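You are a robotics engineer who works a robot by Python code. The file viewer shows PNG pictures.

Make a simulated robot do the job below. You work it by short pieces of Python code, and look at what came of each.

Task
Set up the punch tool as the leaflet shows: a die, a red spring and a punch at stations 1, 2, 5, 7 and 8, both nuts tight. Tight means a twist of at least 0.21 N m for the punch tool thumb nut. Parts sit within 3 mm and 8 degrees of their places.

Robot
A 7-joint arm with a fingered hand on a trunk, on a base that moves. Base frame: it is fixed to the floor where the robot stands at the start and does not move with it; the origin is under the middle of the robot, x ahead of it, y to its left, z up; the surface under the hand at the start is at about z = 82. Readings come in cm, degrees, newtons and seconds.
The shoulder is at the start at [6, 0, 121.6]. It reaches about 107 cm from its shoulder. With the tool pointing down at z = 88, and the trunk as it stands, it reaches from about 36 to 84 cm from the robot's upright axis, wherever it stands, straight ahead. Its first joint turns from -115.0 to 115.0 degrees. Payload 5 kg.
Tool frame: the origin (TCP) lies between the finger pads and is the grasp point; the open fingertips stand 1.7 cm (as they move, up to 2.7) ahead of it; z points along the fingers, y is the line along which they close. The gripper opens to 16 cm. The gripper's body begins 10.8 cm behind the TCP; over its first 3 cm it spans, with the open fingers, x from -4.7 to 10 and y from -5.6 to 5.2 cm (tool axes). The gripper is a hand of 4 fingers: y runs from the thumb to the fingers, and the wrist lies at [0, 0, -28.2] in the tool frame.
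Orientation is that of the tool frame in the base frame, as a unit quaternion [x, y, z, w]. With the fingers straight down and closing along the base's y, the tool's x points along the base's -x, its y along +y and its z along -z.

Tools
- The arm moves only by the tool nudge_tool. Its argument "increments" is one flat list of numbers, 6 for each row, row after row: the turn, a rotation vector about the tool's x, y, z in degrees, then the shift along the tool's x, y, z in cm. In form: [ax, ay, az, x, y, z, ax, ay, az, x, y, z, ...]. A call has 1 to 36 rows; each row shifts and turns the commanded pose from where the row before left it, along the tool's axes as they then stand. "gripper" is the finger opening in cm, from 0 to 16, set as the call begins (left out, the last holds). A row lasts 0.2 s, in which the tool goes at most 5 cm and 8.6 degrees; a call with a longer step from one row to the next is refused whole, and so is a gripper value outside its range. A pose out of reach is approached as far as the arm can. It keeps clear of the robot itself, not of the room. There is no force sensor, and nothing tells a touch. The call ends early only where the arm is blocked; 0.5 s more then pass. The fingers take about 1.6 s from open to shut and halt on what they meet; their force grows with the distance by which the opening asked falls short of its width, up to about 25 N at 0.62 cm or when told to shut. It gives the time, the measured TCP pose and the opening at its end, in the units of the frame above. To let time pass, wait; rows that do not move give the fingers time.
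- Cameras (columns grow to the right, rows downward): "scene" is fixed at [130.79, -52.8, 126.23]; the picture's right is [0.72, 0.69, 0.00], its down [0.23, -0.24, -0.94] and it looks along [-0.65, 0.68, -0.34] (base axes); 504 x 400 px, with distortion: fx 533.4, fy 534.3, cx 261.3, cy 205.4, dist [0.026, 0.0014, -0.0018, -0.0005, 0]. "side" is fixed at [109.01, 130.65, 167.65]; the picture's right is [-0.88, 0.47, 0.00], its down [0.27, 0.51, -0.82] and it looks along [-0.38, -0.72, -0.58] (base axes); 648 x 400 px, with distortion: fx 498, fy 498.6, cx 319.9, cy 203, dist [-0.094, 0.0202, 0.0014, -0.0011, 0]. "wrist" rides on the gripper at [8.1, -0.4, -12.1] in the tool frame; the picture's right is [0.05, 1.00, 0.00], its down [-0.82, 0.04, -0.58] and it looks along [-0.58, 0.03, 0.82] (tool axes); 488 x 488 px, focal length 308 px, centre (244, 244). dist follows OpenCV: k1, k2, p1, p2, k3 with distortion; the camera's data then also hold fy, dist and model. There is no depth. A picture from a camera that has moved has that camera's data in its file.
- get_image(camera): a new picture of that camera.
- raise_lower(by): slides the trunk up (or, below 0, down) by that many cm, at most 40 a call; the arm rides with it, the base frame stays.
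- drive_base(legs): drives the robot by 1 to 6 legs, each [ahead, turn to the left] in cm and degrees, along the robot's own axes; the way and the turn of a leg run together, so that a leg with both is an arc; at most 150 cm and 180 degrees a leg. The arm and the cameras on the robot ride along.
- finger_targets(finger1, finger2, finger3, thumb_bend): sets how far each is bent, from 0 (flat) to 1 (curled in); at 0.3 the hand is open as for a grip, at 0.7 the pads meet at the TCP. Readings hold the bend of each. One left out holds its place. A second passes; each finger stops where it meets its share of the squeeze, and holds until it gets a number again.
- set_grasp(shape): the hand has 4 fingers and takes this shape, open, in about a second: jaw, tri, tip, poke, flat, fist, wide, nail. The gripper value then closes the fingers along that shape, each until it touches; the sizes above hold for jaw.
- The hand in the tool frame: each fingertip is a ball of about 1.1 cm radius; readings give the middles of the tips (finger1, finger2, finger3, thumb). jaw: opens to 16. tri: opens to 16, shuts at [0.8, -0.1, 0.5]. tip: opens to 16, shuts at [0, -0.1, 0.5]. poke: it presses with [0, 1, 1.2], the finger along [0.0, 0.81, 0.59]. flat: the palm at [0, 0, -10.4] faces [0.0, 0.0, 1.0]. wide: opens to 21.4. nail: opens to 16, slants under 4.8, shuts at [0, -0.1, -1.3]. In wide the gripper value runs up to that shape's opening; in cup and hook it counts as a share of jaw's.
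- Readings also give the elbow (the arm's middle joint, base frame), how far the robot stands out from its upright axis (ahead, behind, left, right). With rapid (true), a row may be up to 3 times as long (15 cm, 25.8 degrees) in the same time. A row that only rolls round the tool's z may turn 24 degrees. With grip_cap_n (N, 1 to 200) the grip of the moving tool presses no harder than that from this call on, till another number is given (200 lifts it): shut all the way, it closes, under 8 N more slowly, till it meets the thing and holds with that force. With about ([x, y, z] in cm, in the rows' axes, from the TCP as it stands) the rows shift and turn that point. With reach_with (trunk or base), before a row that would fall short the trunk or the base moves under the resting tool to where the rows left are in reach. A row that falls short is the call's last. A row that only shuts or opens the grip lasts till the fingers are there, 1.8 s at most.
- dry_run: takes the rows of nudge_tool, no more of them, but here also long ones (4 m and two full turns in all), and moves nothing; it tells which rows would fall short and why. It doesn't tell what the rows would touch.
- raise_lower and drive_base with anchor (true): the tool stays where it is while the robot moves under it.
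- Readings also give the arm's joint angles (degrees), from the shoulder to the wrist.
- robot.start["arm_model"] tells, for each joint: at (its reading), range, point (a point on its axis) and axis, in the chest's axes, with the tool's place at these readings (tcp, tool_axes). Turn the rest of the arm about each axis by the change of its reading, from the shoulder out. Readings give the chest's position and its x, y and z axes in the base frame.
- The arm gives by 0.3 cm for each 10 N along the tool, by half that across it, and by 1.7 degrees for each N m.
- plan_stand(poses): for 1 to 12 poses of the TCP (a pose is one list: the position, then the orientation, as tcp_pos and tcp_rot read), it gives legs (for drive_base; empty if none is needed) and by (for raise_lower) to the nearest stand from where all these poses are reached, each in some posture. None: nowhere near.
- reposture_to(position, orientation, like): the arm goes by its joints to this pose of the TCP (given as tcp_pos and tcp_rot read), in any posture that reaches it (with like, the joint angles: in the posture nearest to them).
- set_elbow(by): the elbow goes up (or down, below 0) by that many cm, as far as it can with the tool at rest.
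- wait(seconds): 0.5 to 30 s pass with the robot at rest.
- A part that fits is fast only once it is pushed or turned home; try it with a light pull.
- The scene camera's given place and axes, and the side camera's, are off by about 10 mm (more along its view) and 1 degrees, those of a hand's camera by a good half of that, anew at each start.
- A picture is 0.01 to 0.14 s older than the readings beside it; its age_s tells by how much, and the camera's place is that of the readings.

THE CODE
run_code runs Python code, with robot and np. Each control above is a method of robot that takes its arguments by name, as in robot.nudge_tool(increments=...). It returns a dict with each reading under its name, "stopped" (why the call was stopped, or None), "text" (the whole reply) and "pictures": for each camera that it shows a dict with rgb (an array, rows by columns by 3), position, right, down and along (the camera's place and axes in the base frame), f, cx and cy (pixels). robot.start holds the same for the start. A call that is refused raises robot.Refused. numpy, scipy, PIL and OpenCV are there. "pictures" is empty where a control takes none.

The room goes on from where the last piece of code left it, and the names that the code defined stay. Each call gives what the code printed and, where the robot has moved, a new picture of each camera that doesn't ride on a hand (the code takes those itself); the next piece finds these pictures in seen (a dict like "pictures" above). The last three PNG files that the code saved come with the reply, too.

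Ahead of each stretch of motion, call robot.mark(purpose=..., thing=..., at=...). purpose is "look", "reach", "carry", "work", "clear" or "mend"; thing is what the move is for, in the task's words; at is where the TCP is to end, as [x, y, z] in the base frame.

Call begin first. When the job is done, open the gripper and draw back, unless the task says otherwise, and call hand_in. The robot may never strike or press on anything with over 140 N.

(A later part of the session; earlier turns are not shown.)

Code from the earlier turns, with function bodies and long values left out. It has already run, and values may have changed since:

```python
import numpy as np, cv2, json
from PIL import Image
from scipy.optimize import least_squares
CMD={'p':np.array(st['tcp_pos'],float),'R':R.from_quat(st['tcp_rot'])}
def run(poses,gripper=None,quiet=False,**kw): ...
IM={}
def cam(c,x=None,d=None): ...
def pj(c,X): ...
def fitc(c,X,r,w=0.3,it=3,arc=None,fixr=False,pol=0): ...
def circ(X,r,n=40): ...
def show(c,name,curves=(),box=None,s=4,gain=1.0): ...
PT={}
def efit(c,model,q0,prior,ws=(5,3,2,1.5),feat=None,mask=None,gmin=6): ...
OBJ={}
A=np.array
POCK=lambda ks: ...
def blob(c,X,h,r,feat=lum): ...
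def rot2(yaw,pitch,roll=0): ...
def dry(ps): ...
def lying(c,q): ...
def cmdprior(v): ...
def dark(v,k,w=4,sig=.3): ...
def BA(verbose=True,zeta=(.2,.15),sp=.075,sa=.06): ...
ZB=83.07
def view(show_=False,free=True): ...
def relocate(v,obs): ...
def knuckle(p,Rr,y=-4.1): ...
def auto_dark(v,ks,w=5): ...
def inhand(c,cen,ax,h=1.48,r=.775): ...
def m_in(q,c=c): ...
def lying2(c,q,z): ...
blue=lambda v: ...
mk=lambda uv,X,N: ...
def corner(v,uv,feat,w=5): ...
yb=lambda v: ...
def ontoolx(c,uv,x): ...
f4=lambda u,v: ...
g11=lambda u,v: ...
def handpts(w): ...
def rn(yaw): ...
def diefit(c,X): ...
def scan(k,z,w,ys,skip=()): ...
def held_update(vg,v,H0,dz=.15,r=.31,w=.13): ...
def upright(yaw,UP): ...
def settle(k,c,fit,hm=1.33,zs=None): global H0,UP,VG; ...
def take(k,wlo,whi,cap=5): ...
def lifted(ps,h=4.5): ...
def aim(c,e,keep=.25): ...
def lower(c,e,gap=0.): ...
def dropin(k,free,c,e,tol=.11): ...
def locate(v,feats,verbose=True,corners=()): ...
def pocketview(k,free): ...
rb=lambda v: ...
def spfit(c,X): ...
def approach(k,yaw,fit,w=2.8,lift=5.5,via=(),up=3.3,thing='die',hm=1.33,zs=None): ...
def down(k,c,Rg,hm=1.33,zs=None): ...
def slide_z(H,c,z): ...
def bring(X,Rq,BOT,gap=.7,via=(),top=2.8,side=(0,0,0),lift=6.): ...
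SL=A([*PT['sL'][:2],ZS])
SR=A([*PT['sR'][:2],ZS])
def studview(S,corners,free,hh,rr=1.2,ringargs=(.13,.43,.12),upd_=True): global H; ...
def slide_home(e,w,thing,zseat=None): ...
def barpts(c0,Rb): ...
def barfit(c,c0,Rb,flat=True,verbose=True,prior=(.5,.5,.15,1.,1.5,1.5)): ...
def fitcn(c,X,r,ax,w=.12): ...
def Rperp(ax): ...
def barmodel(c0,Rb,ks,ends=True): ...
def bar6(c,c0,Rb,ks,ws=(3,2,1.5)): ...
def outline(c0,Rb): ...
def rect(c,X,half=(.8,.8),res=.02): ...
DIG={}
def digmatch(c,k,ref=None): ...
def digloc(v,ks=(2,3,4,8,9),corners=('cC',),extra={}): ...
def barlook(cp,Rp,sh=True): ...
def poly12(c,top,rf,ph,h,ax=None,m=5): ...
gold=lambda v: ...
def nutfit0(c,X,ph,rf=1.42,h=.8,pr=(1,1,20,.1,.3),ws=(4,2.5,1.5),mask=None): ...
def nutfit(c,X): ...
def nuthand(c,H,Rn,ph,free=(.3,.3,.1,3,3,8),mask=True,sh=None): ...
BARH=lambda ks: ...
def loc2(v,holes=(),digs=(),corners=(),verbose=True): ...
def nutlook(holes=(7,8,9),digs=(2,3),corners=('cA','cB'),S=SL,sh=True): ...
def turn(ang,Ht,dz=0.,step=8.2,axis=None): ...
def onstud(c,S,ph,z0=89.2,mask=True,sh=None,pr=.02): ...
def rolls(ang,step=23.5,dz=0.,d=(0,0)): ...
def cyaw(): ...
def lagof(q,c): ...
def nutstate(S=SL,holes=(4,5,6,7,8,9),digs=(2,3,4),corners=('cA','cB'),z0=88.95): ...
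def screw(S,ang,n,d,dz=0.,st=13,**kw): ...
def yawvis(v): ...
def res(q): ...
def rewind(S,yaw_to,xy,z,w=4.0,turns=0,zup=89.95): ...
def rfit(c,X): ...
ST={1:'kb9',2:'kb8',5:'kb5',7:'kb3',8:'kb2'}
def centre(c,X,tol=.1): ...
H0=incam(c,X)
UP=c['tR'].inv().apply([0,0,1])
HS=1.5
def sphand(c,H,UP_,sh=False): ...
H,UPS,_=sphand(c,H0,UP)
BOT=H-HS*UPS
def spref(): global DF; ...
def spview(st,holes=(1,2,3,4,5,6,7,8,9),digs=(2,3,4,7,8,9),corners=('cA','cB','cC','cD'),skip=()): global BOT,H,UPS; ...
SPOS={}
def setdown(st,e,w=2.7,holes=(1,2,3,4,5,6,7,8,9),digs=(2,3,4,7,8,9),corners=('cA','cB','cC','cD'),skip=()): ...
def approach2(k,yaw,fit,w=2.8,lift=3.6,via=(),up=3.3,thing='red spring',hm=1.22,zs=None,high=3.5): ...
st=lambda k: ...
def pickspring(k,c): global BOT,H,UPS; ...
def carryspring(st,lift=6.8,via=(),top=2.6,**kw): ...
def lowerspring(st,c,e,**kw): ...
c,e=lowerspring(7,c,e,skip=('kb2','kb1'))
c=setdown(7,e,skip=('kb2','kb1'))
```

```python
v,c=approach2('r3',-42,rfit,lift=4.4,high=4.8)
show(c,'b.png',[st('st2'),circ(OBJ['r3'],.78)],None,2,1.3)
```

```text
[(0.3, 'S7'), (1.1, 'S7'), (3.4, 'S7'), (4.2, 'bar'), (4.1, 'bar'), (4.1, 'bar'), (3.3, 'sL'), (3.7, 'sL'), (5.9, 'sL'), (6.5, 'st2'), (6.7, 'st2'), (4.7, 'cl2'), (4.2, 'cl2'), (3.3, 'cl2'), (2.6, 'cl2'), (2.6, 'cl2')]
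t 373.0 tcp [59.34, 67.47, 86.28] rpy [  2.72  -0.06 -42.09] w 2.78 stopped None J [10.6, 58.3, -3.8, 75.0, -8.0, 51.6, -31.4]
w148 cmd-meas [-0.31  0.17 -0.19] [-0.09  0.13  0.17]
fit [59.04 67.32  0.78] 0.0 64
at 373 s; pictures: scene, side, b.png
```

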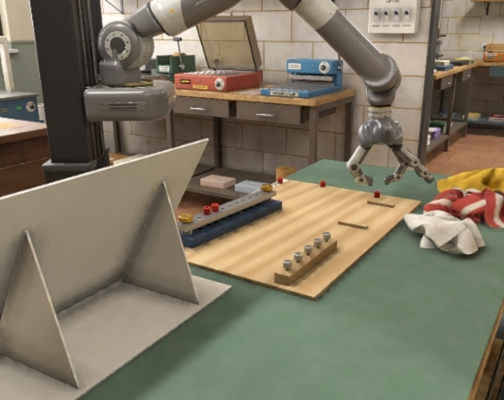

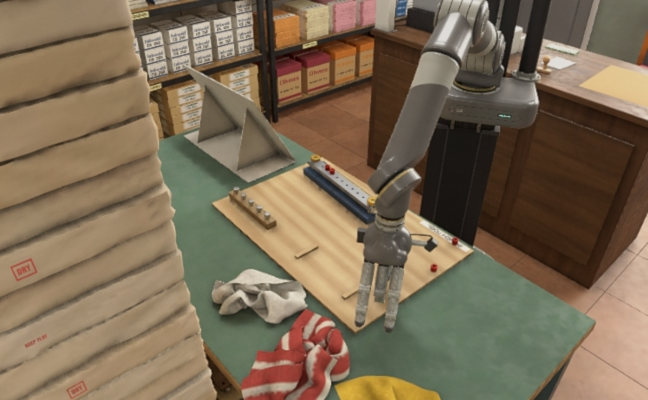

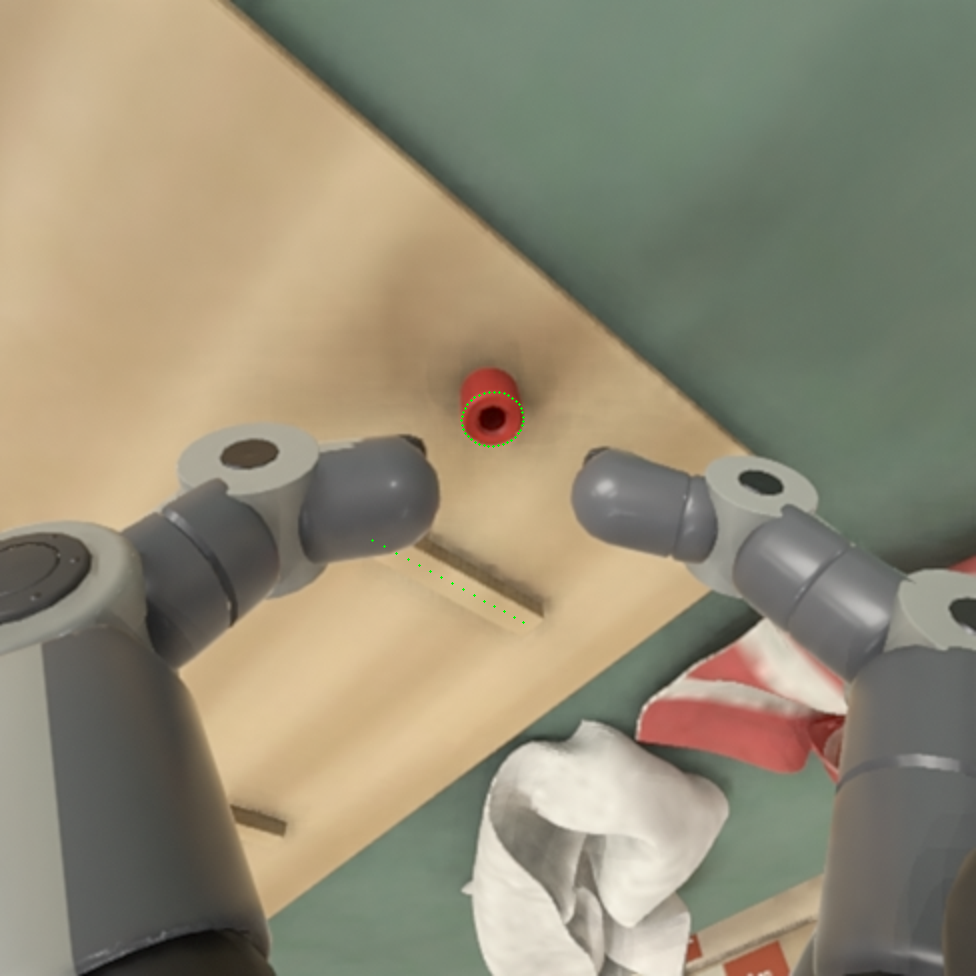

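```python
pickspring('r3',c)
SK=('kb2','kb1','kb3')
c,e=carryspring(5,lift=8.5,top=2.9,skip=SK)
assert np.linalg.norm(e[:2])<.45
c,e=lowerspring(5,c,e,skip=SK)
```

```text
want [59.25 67.55 83.  ] clear (2.4, 'cl2')
t 374.3 tcp [59.28, 67.5, 82.9] rpy [  2.58   0.01 -42.35] w 2.78 stopped None J [10.8, 61.6, -3.5, 74.0, -7.2, 48.9, -30.6]
w149 cmd-meas [-0.33  0.23 -0.2 ] [-0.08  0.02  0.21]
fit [59.11 67.39  0.79] 0.1 64
tcp [59.29 67.54 83.03] in tool [ 0.03 -0.17 -1.4 ]
t 375.8 tcp [59.27, 67.51, 82.91] rpy [  2.72  -0.05 -42.2 ] w 1.13 stopped None J [10.8, 61.6, -3.5, 74.0, -7.2, 48.9, -30.6]
[[3.01, 11.43, -0.77], [0.02, 1.31, -1.17], [-3.03, 11.38, -0.6], [-0.01, -1.95, -1.45]] [0.11, 0.73, 0.11, 0.57]
spring top [-0.03 -0.13 -1.4 ] tilt [-4.64  2.69] foot [ 0.09 -0.26  0.09] 0.05 24 ring (array([ 0.13, -0.18, -1.4 ]), np.float64(0.347), 1.0)
t 379.4 tcp [46.28, 25.87, 87.96] rpy [  2.19  -0.03 -84.  ] w 1.06 stopped None J [43.9, 33.9, -9.1, 125.8, 11.0, 22.2, -32.0]
w150 cmd-meas [-0.25  0.19  0.06] [ 0.13 -0.43  0.05]
loc ['kb4', 'kb6', 'kb7', 'kb8', 'g3', 'g4', 'g8', 'g9', 'cC', 'cD'] [ 0.02 -0.06 -0.  ] [-0.1 -0.5  0.  -0.3  0.2 -0.3  0.4  0.  -0.1  1.7 -0.3  1.4 -0.4  0.1 -0.3  0.2 -0.1  0.   1.4 -2.3]
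spring top [-0.09 -0.22 -1.4 ] tilt [-5.44  2.88] foot [ 0.05 -0.37  0.09] 0.08 22 ring (array([ 0.06, -0.26, -1.4 ]), np.float64(0.347), 0.86)
top [-0.02 -0.25 -1.4 ] foot [-0.01 -0.33  0.09]
foot from hole [ 0.09 -0.18  0.43] cmd-true [-0.26  0.24  0.06]
t 380.3 tcp [46.07, 25.97, 87.7] rpy [  2.68   0.1  -84.07] w 1.06 stopped None J [44.6, 34.1, -8.2, 126.3, 11.9, 21.0, -32.3]
w151 cmd-meas [-0.27  0.34  0.02] [-0.17 -0.08  0.02]
loc ['kb4', 'kb6', 'kb7', 'kb8', 'g3', 'g4', 'g8', 'g9', 'cC', 'cD'] [-0.06  0.12  0.07] [-0.3 -0.4  0.  -0.3  0.2 -0.2  0.4 -0.  -0.   1.6 -0.2  1.3 -0.4  0.1 -0.4  0.2 -0.1  0.1  1.4 -1.9]
spring top [-0.06 -0.23 -1.4 ] tilt [-3.28  1.65] foot [ 0.02 -0.35  0.1 ] 0.09 24 ring (array([ 0.07, -0.26, -1.4 ]), np.float64(0.342), 1.0)
top [-0.02 -0.25 -1.4 ] foot [-0.03 -0.31  0.1 ]
foot from hole [ 0.01 -0.05  0.15] cmd-true [-0.2   0.22 -0.05]
at 380 s; pictures: scene, side, c.png, a.png
```

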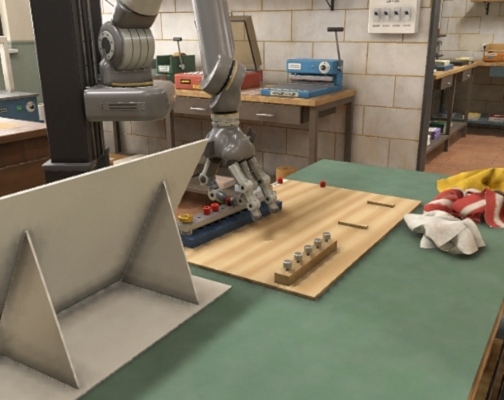

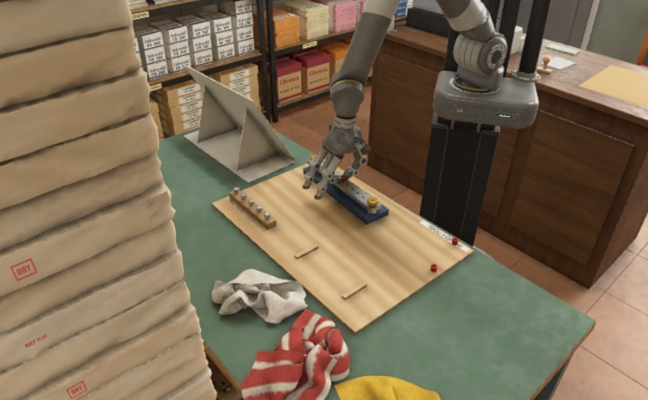

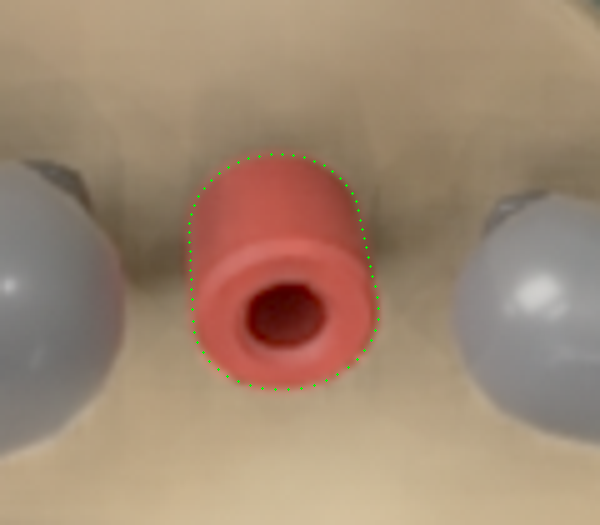

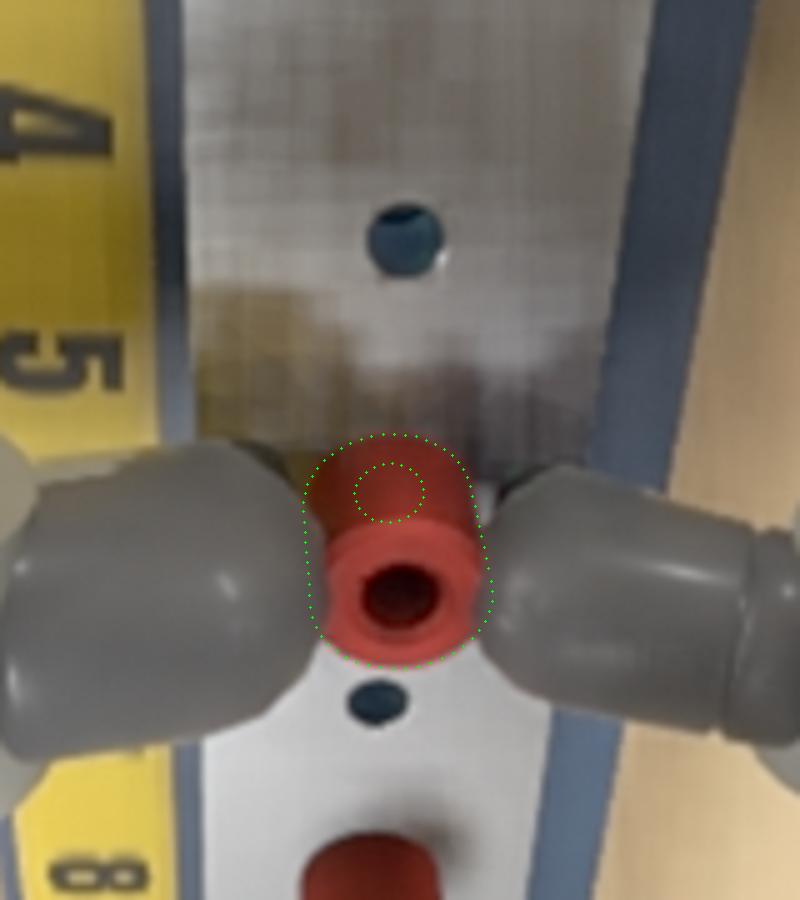

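```python
c=setdown(5,e+[0,-.02,0],skip=SK)
assert np.linalg.norm((SPOS[5]-PT[ST[5]])[:2])<.15
scan('r2',ZB,2.8,range(-110,-50,10))
v,c=approach2('r2',-80,rfit,lift=4.4,high=4.8)
```

```text
t 380.9 tcp [46.06, 26.17, 87.74] rpy [  2.68   0.1  -84.07] w 1.06 stopped None J [44.6, 34.2, -8.1, 126.4, 12.0, 20.8, -32.2]
t 382.4 tcp [46.07, 26.15, 87.72] rpy [  2.68   0.1  -84.07] w 2.66 stopped None J [44.6, 34.2, -8.1, 126.4, 12.0, 20.8, -32.3]
[[2.94, 12.39, -1.47], [0.07, 2.37, -1.24], [-3.0, 12.38, -1.42], [0.08, -2.66, -1.43]]
w152 cmd-meas [-0.27  0.15 -0.12] [-0.29  0.02  0.01]
loc ['kb4', 'kb6', 'kb7', 'kb8', 'g2', 'g3', 'g4', 'g8', 'g9', 'cC', 'cD'] [-0.12 -0.06 -0.03] [-0.3 -0.7  0.1 -0.6  0.2 -0.5  0.4 -0.2 -0.   2.  -0.   1.5 -0.2  1.2 -0.5  0.1 -0.4  0.2 -0.3  0.3  0.8 -2. ]
fit [45.92 25.97  0.79] 0.12 64
spring from hole [-0.05 -0.02  1.5 ] bore [-0.05 -0.02  1.44] 0.35 1.0
r2 [(-110, 3.6, 'st2'), (-100, 4.4, 'st2'), (-90, 3.5, 'st2'), (-80, 3.9, 'st2'), (-70, 4.7, 'r1'), (-60, 4.7, 'r1')]
[(0.5, 'S5'), (1.3, 'S5'), (3.8, 'S5'), (4.3, 'bar'), (3.4, 'sL'), (2.8, 'sL'), (4.6, 'sL'), (7.9, 'sL'), (9.7, 'st2'), (9.4, 'r1'), (9.0, 'st2'), (8.1, 'st2'), (6.4, 'st2'), (5.7, 'st2')]
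t 385.8 tcp [42.77, 65.4, 86.29] rpy [  2.68   0.01 -80.18] w 2.79 stopped None J [-7.3, 44.6, -13.5, 107.3, 8.8, 32.2, 11.1]
w153 cmd-meas [-0.24  0.   -0.08] [0.08 0.12 0.1 ]
fit [42.48 65.28  0.78] 0.01 64
at 386 s; pictures: scene, side, a.png, b.png
```

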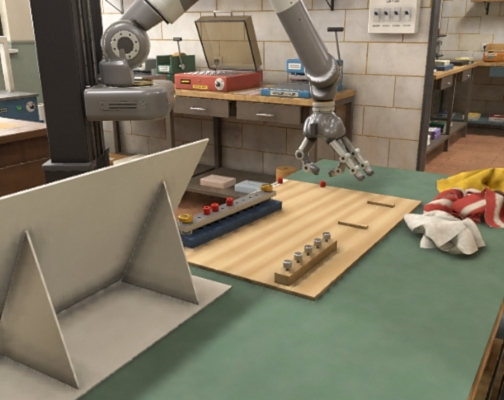

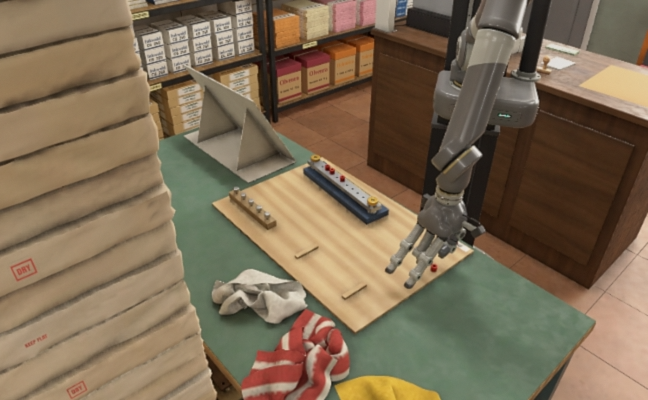

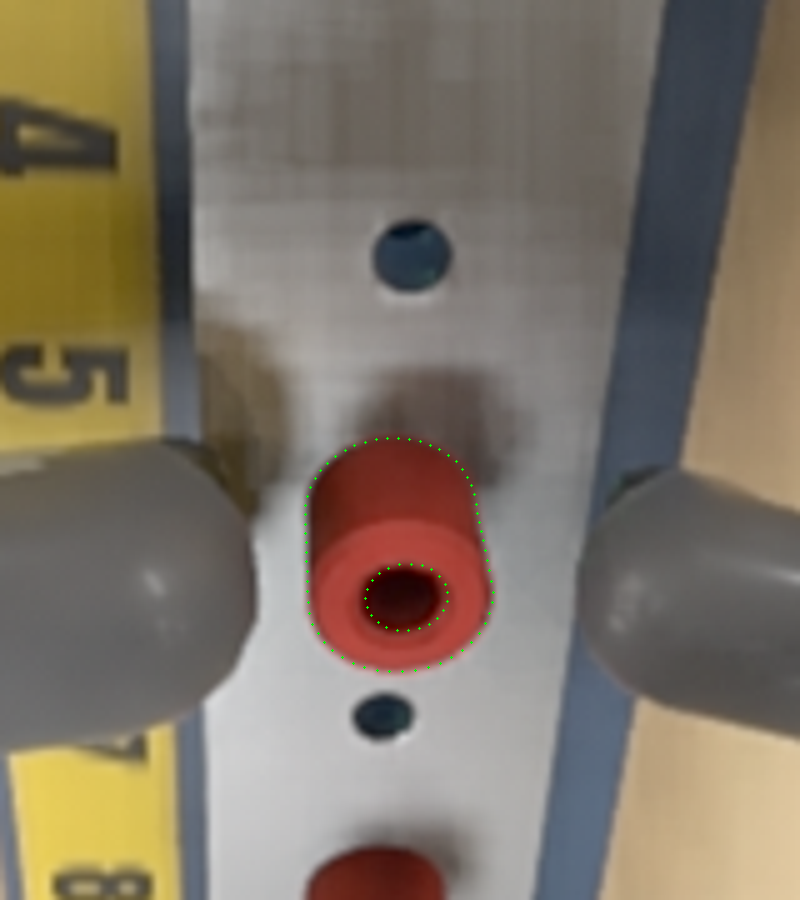

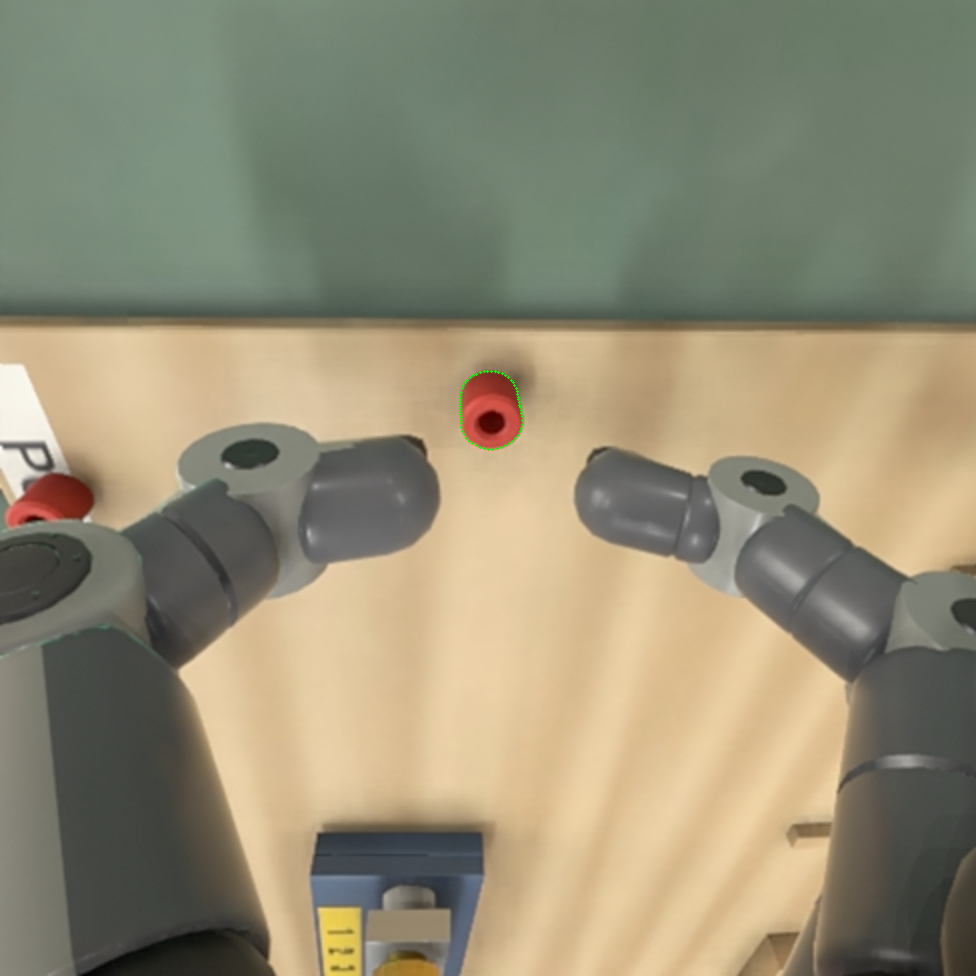

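```python
pickspring('r2',c)
SK=('kb2','kb1','kb3','kb5','kb4')
c,e=carryspring(2,lift=8.4,top=2.9,skip=SK)
assert np.linalg.norm(e[:2])<.45
c,e=lowerspring(2,c,e,skip=SK)
```

```text
want [42.78 65.33 83.  ] clear (3.9, 'st2')
t 387.2 tcp [42.74, 65.23, 83.0] rpy [  2.6   -0.06 -80.18] w 2.79 stopped None J [-6.0, 48.6, -12.0, 106.2, 10.6, 28.7, 11.2]
w154 cmd-meas [-0.31  0.09 -0.25] [0.06 0.23 0.04]
fit [42.48 65.35  0.79] 0.12 64
tcp [42.83 65.34 83.07] in tool [ 0.07 -0.28 -1.36]
t 388.7 tcp [42.74, 65.26, 83.02] rpy [  2.67  -0.15 -80.1 ] w 1.15 stopped None J [-6.0, 48.6, -12.0, 106.2, 10.6, 28.7, 11.2]
[[3.04, 11.3, -0.6], [0.03, 1.45, -1.26], [-2.94, 11.4, -0.67], [-0.04, -1.97, -1.39]] [0.11, 0.73, 0.11, 0.57]
spring top [-0.01 -0.24 -1.36] tilt [-5.83  2.46] foot [ 0.14 -0.38  0.12] 0.12 24 ring (array([ 0.07, -0.33, -1.37]), np.float64(0.41), 0.78)
t 392.2 tcp [45.36, 33.5, 88.28] rpy [  2.83  -0.22 -84.33] w 1.1 stopped None J [32.6, 33.0, -9.7, 127.9, 12.3, 20.0, -21.2]
w155 cmd-meas [-0.22  0.02 -0.08] [0.05 0.19 0.36]
loc ['kb6', 'kb7', 'kb9', 'g7', 'g8', 'g9', 'cC', 'cD'] [0.08 0.09 0.02] [-0.1 -0.4  0.3 -0.3  0.2  0.2  0.1  0.5 -0.2  0.1 -0.2  0.2 -1.1 -1.4  0.1  0.3]
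spring top [-0.14 -0.2  -1.36] tilt [-8.36  1.72] foot [ 0.08 -0.32  0.12] 0.26 24 ring (array([-0.05, -0.23, -1.36]), np.float64(0.432), 0.6)
top [-0.03 -0.21 -1.36] foot [ 0.01 -0.29  0.12]
foot from hole [0.18 0.11 0.61] cmd-true [-0.3  -0.08 -0.1 ]
t 393.1 tcp [45.23, 33.37, 87.84] rpy [  2.84  -0.06 -84.33] w 1.1 stopped None J [33.2, 33.5, -9.1, 128.2, 12.8, 19.0, -21.5]
w156 cmd-meas [-0.11  0.   -0.09] [0.01 0.24 0.32]
loc ['kb6', 'kb7', 'kb9', 'g7', 'g8', 'g9', 'cC', 'cD'] [ 0.05 -0.06  0.03] [-0.1 -0.4  0.1 -0.2  0.3  0.3  0.1  0.4 -0.2  0.  -0.1  0.  -0.8 -1.4  0.   0.6]
spring top [-0.15 -0.2  -1.36] tilt [-8.34  1.5 ] foot [ 0.07 -0.31  0.12] 0.25 23 ring (array([-0.04, -0.22, -1.36]), np.float64(0.438), 0.62)
top [-0.03 -0.21 -1.36] foot [ 0.   -0.28  0.12]
foot from hole [-0.07 -0.03  0.14] cmd-true [-0.15  0.06 -0.12]
at 393 s; pictures: scene, side, c.png, a.png
```

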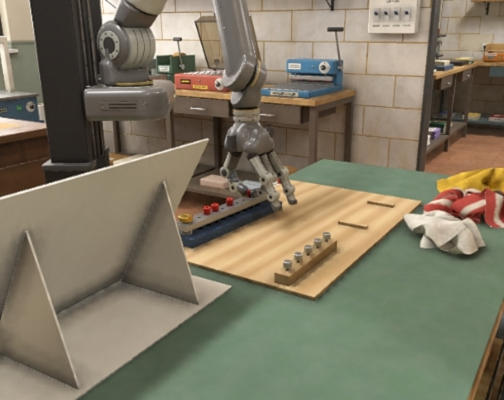

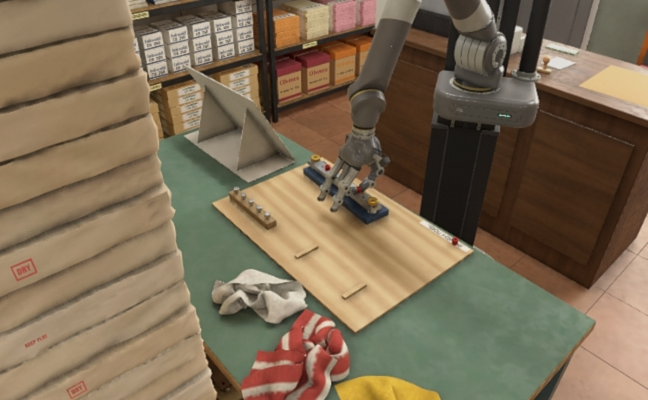

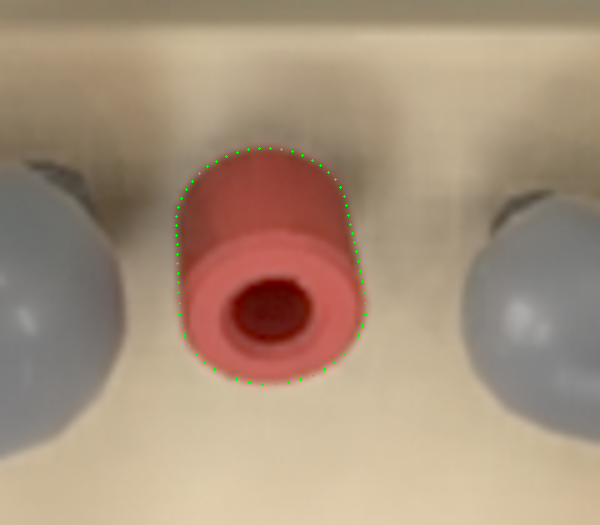

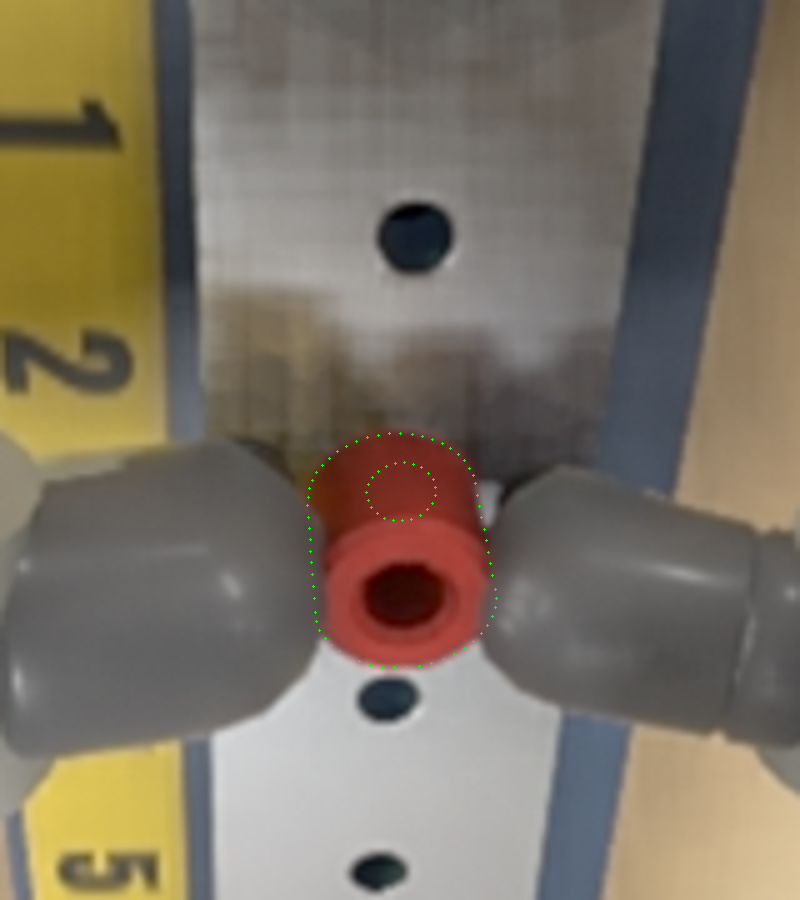

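```python
c=setdown(2,e+[0,-.02,0],skip=SK)
assert np.linalg.norm((SPOS[2]-PT[ST[2]])[:2])<.15
scan('r1',ZB,2.8,range(-110,-50,10))
v,c=approach2('r1',-84,rfit,lift=4.4,high=4.8)
```

```text
t 393.8 tcp [45.19, 33.47, 87.56] rpy [  2.84  -0.06 -84.33] w 1.1 stopped None J [33.2, 33.7, -9.1, 128.1, 12.9, 18.9, -21.4]
t 395.2 tcp [45.2, 33.47, 87.58] rpy [  3.08  -0.15 -84.33] w 2.7 stopped None J [33.2, 33.7, -9.1, 128.1, 12.9, 18.8, -21.5]
[[3.04, 12.33, -1.39], [-0.04, 2.37, -1.21], [-3.03, 12.39, -1.36], [0.05, -2.69, -1.43]]
w157 cmd-meas [-0.11  0.15 -0.21] [0.03 0.21 0.36]
loc ['kb6', 'kb7', 'kb9', 'g7', 'g8', 'g9', 'cC', 'cD'] [ 0.05  0.07 -0.08] [ 0.  -0.3 -0.  -0.2  0.2  0.2  0.1  0.4 -0.1 -0.  -0.   0.  -0.7 -1.4 -0.   0.8]
fit [45.11 33.45  0.79] 0.12 64
spring from hole [-0.03  0.01  1.5 ] bore [-0.03  0.02  1.44] 0.35 1.0
r1 [(-110, 8.9, 'base'), (-100, 10.8, 'base'), (-90, 13.0, 'base'), (-80, 14.5, 'st2'), (-70, 14.4, 'st2'), (-60, 15.0, 'st2')]
[(0.4, 'S2'), (1.2, 'S2'), (3.4, 'S2'), (2.9, 'sL'), (3.4, 'sL'), (3.8, 'sL'), (6.1, 'sL'), (9.3, 'bar'), (12.9, 'bar'), (14.9, 'base'), (14.6, 'base'), (14.5, 'base')]
t 398.0 tcp [31.26, 59.83, 86.43] rpy [  2.6    0.03 -84.16] w 2.77 stopped None J [-12.5, 35.4, -12.1, 129.0, 15.9, 17.6, 19.3]
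w158 cmd-meas [-0.23  0.15 -0.35] [-0.05  0.14  0.11]
fit [31.12 59.9   0.78] 0.12 61
at 398 s; pictures: scene, side, a.png, b.png
```

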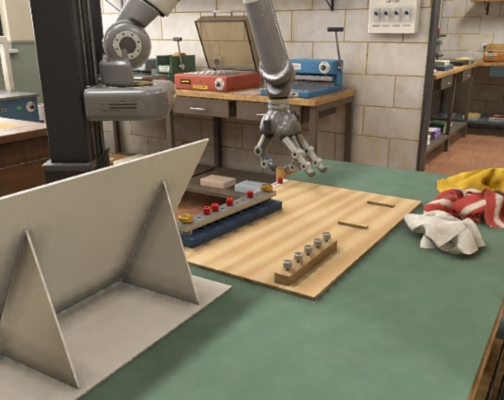

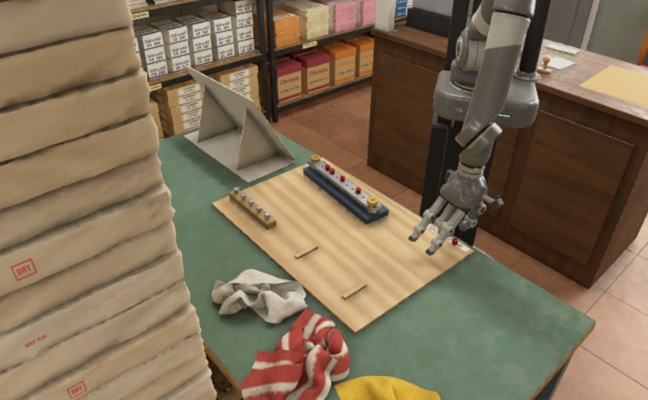

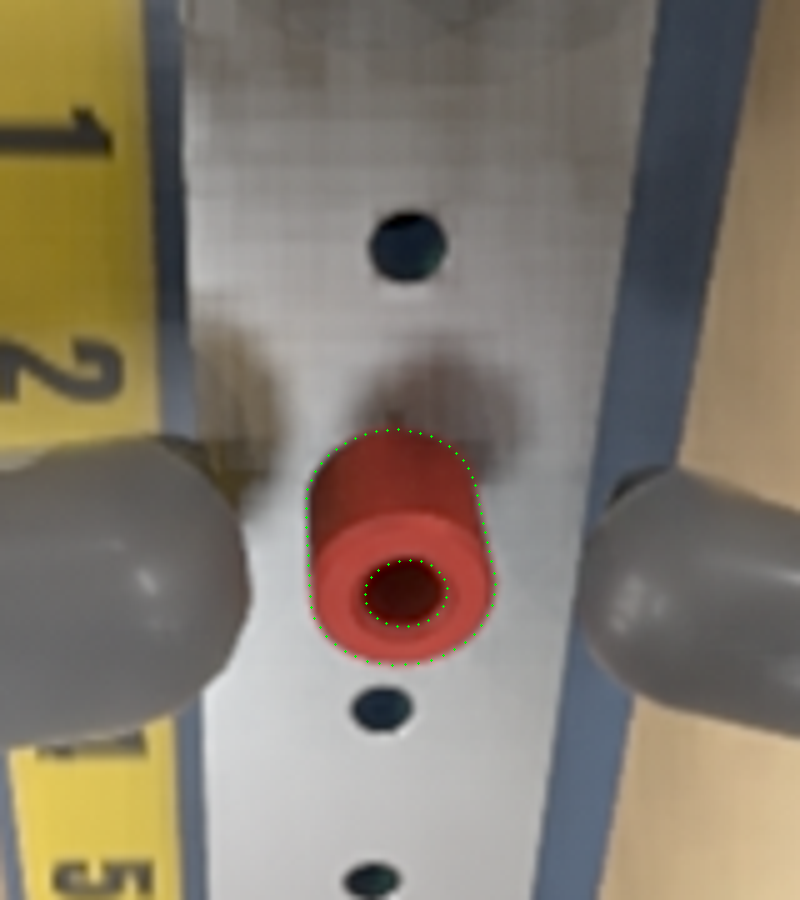

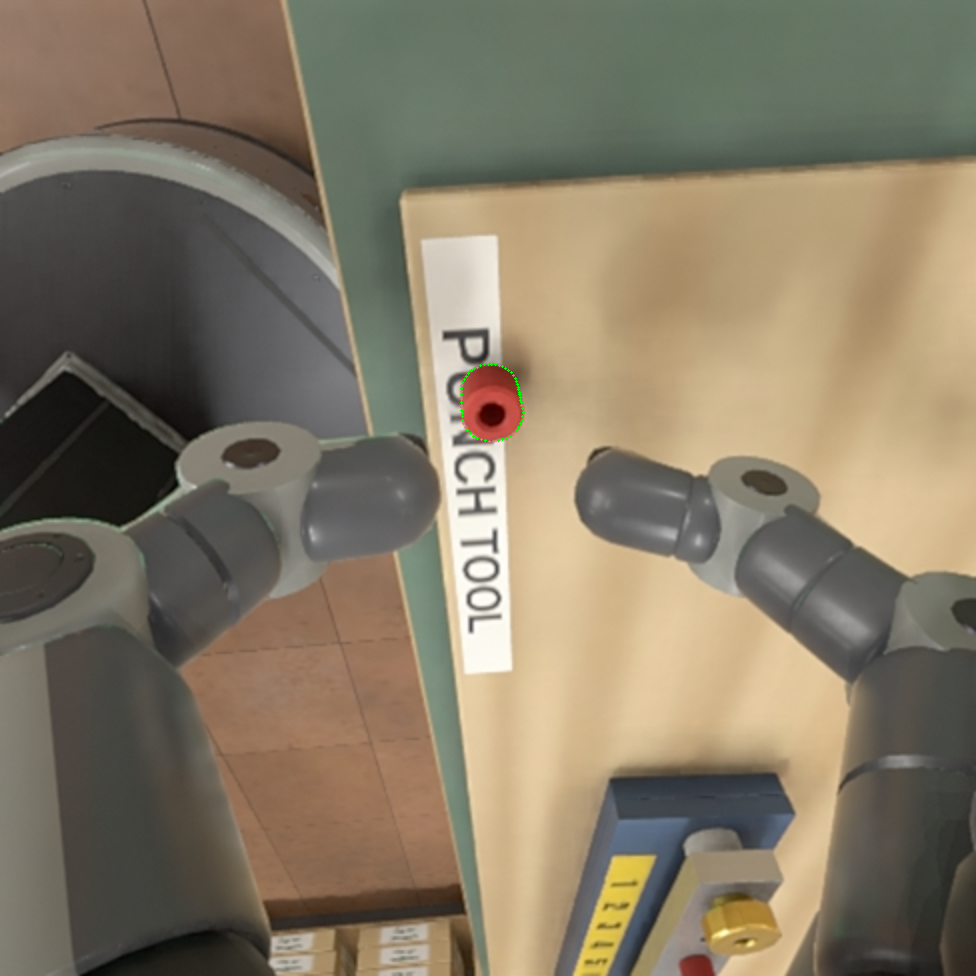

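```python
pickspring('r1',c)
SK=('kb2','kb1','kb3','kb5','kb4','kb8','kb7')
c,e=carryspring(1,lift=8.6,top=3.0,skip=SK)
assert np.linalg.norm(e[:2])<.45
show(c,'b.png',[],None,2,1.3)
```

```text
want [31.43 59.93 83.  ] clear (14.4, 'base')
t 399.4 tcp [31.32, 60.0, 82.96] rpy [  2.6    0.03 -84.16] w 2.77 stopped None J [-9.8, 40.5, -8.9, 127.6, 18.5, 12.7, 19.3]
w159 cmd-meas [-0.16  0.06 -0.16] [-0.2   0.14  0.17]
fit [31.15 59.95  0.78] 0.11 63
tcp [31.41 59.98 82.98] in tool [ 0.   -0.19 -1.45]
t 400.9 tcp [31.32, 60.0, 82.96] rpy [  2.6    0.03 -84.16] w 1.15 stopped None J [-9.8, 40.5, -8.9, 127.6, 18.5, 12.7, 19.3]
[[3.05, 11.29, -0.49], [0.03, 1.39, -1.23], [-3.01, 11.36, -0.58], [0.0, -2.02, -1.35]] [0.11, 0.73, 0.11, 0.57]
spring top [-0.01 -0.2  -1.45] tilt [-0.89 -0.66] foot [ 0.01 -0.25  0.05] 0.11 23 ring (array([ 0.09, -0.21, -1.45]), np.float64(0.341), 0.97)
t 403.8 tcp [45.05, 36.03, 88.19] rpy [  2.52   0.11 -84.16] w 1.11 stopped None J [29.7, 33.1, -9.4, 127.8, 12.2, 20.4, -18.4]
w160 cmd-meas [-0.15  0.13 -0.17] [-0.04 -0.01  0.2 ]
loc ['kb6', 'g7', 'g8', 'cA', 'cB', 'cC', 'cD'] [ 0.03 -0.13 -0.11] [ 0.4 -0.9 -0.   0.3 -0.2 -0.   0.   0.2  0.  -0.1 -0.5 -0.6  0.1  1.6]
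spring top [-0.08 -0.16 -1.45] tilt [-3.43  3.97] foot [ 0.   -0.33  0.04] 0.15 20 ring (array([ 0.04, -0.24, -1.45]), np.float64(0.343), 0.97)
top [-0.05 -0.22 -1.45] foot [-0.01 -0.34  0.04]
foot from hole [ 0.01 -0.17  0.55] cmd-true [-0.18  0.25 -0.06]
at 404 s; pictures: scene, side, c.png, a.png, b.png
```

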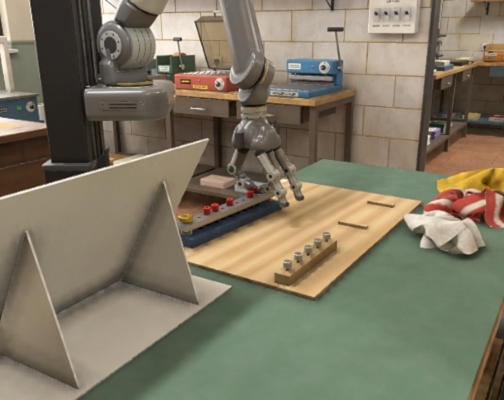

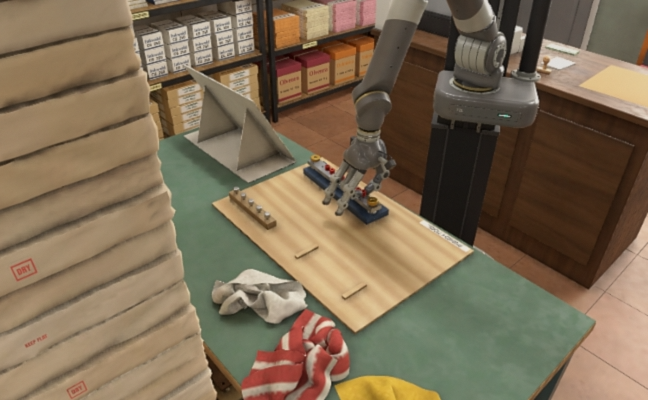

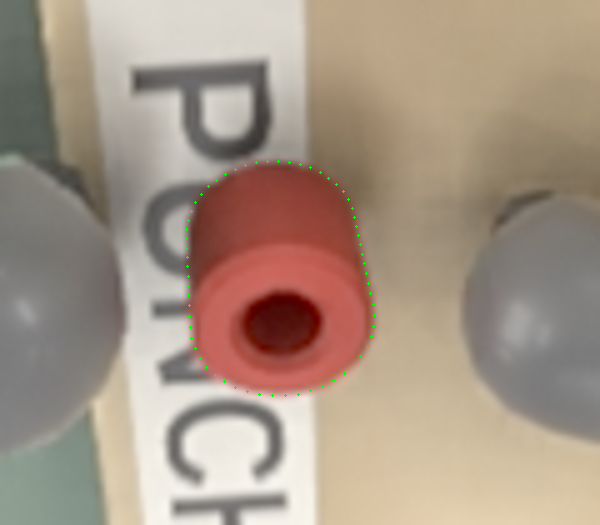

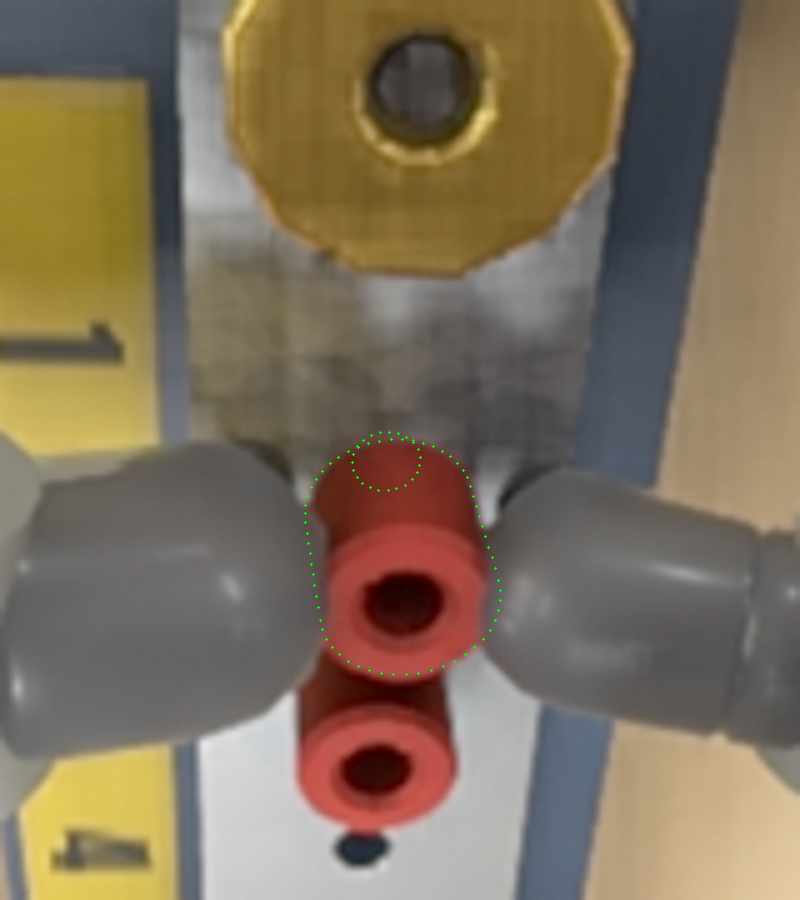

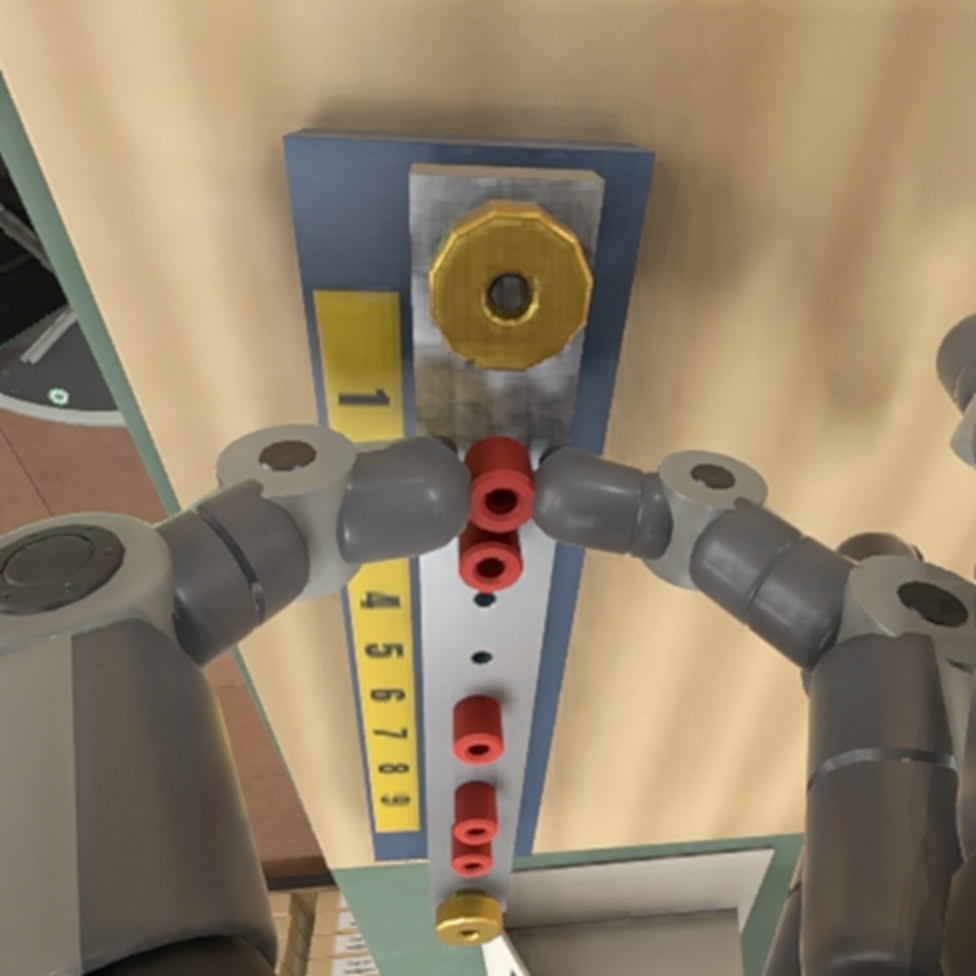

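```python
for s_ in SPOS: PT['S%d'%s_]=SPOS[s_]-[0,0,.06]
PT['NL']=A([SL[0],SL[1]+.02,88.93]); PT['NR']=A([SR[0],SR[1]+.03,88.93])
XTRA=[]
_loc2=loc2
def loc3(v,holes=(),digs=(),corners=(),verbose=True):
    for it in range(2):
        c=cam(v); obs={}; wt={}
        inn=lambda X,m:(lambda uv:m<uv[0]<488-m and m<uv[1]<488-m)(pj(c,X)[0])
        for i in holes:
            k='kb%d'%i
            if not inn(PT[k],14): continue
            Y,rr,md,inl=fitc(c,PT[k],.325,.2,pol=1)
            if inl>.65 and abs(rr-.325)<.05: obs[k]=pj(c,Y)[0]; wt[k]=.3
        for k in XTRA:
            if not inn(PT[k],45 if k[0]=='N' else 14): continue
            if k[0]=='S':
                Y,rr,md,inl=fitc(c,PT[k],.35,.16,pol=1)
                if inl>.8 and abs(rr-.35)<.03: obs[k]=pj(c,Y)[0]; wt[k]=.4
            else:
                X=PT[k]; q,i=efit(c,lambda q:poly12(c,A([q[0],q[1],X[2]]),1.45,q[2],.81),[X[0],X[1],4. if k=='NL' else 1.3],[.5,.5,1],ws=(5,3,1.5),gmin=5)
                if i['n']>45 and i['med']<.5: obs[k]=pj(c,[q[0],q[1],X[2]])[0]; wt[k]=.4
        for k in digs:
            if not inn(DIG[k],30): continue
            X,sc=digmatch(c,k)
            if sc>.88: obs['g%d'%k]=pj(c,X)[0]; wt['g%d'%k]=1.
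        for k in corners:
            if inn(PT[k],10):
                uv=pj(c,PT[k])[0]; u2=corner(v,uv,yb,6)
                if np.linalg.norm(u2-uv)<4: obs[k]=u2; wt[k]=.8
        if not obs: print('no features'); return c
        X=A([PT[k] for k in obs]); U=A([obs[k] for k in obs]); W=A([wt[k] for k in obs])[:,None]
        s=least_squares(lambda d:np.r_[((pj(cam(v,d=d),X)-U)/W).ravel(),d/A([.12,.12,.12,.08,.08,.08])],np.zeros(6),loss='soft_l1'); IM[v]['d']=s.x
    if verbose: print('loc',dict(zip(obs,np.round(s.fun[:-6].reshape(-1,2)*W,1).tolist())),s.x[:3])
    return cam(v)
loc2=loc3
XTRA=['S2','S5','NL']
c=loc3('w160',(6,),(7,8,9),('cA','cB','cC','cD')); e=c['tp']+c['tR'].apply(BOT)-PT[ST[1]]; print(e)
c,e=lowerspring(1,c,e,skip=SK)
```

```text
loc {'kb6': [0.0, 0.1], 'S2': [0.3, -0.3], 'S5': [0.2, -0.2], 'NL': [-0.1, -0.2], 'g7': [-0.3, 0.9], 'g8': [-0.5, 0.5], 'cA': [-0.5, 1.2], 'cB': [-0.0, 1.0], 'cC': [-0.8, -0.2], 'cD': [-0.2, 2.0]} [ 0.04 -0.09 -0.16]
[ 0.02 -0.13  0.5 ]
t 404.6 tcp [44.96, 35.98, 87.67] rpy [  2.6    0.03 -84.16] w 1.11 stopped None J [29.8, 33.7, -9.1, 127.7, 12.5, 19.7, -18.3]
w161 cmd-meas [-0.15  0.18 -0.17] [ 0.06 -0.1   0.08]
loc {'kb6': [-0.1, -0.0], 'S2': [0.3, -0.4], 'NL': [-0.0, -0.2], 'g7': [-0.1, 0.7], 'g8': [-0.5, 0.3], 'cA': [-0.2, 1.0], 'cB': [0.3, 1.2], 'cC': [-0.8, -0.2], 'cD': [-0.5, 2.3]} [ 0.07 -0.05 -0.17]
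spring top [-0.1  -0.1  -1.45] tilt [-5.26  7.47] foot [ 0.03 -0.37  0.02] 0.17 21 ring (array([ 0.04, -0.24, -1.45]), np.float64(0.343), 0.97)
top [-0.05 -0.22 -1.45] foot [ 0.02 -0.38  0.02]
foot from hole [ 0.   -0.03  0.08] cmd-true [-0.22  0.23  0.  ]
at 405 s; pictures: scene, side, a.png
```

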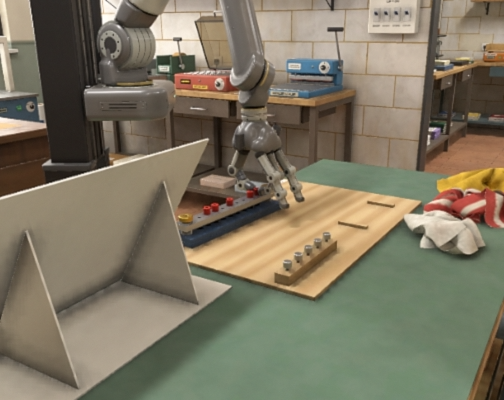

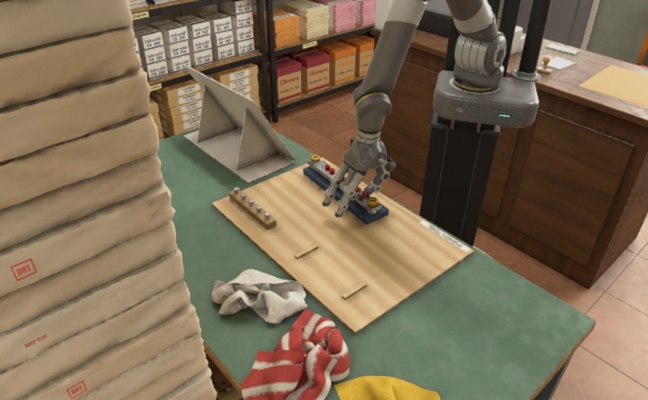

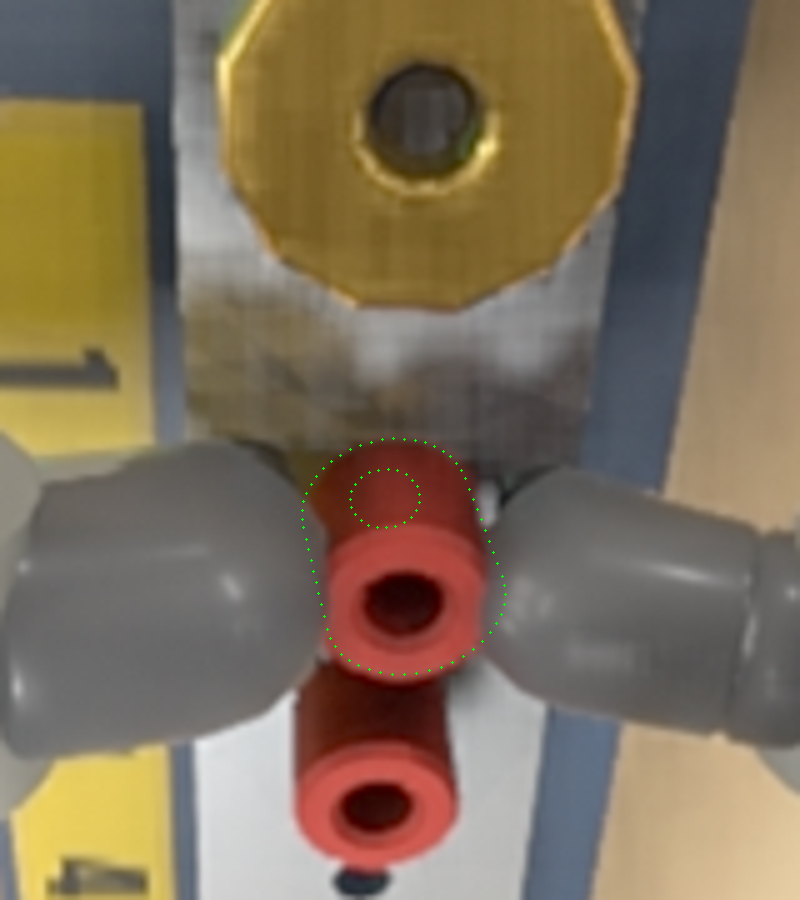

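```python
c=setdown(1,A([.05,-.05,.08]),skip=SK)
PT['S1']=SPOS[1]-[0,0,.06]
i1=show(cam('w115'),None,[],(160,240,280,460),5,1.3); i2=show(cam('w78'),None,[],(70,305,290,415),5,1.3); i3=show(cam('w107'),None,[],(170,378,390,488),5,1.3)
Image.fromarray(np.hstack([i1,np.vstack([i2,i3])])).save('b.png')
```

```text
t 405.1 tcp [45.08, 36.07, 87.54] rpy [  2.6    0.03 -84.16] w 1.11 stopped None J [29.8, 33.9, -9.0, 127.7, 12.7, 19.5, -18.2]
t 406.6 tcp [44.99, 36.2, 87.65] rpy [  2.52   0.11 -84.16] w 2.68 stopped None J [29.7, 33.8, -9.0, 127.8, 12.7, 19.4, -18.1]
[[3.12, 12.49, -1.49], [-0.02, 2.38, -1.19], [-3.08, 12.48, -1.41], [0.0, -2.71, -1.37]]
w162 cmd-meas [-0.14  0.1  -0.02] [0.13 0.03 0.15]
loc {'kb6': [0.0, -0.1], 'S2': [0.3, -0.3], 'NL': [-0.0, -0.1], 'g7': [-0.3, 0.6], 'g8': [-0.6, 0.2], 'cA': [-0.8, 1.1], 'cB': [0.6, 0.9], 'cC': [-0.6, -0.1], 'cD': [-0.6, 2.1]} [-0.   -0.03 -0.09]
fit [44.81 36.03  0.78] 0.11 62
spring from hole [-0.05  0.11  1.5 ] bore [-0.06  0.12  1.44] 0.35 0.9583333333333334
at 407 s; pictures: scene, side, a.png, b.png
```

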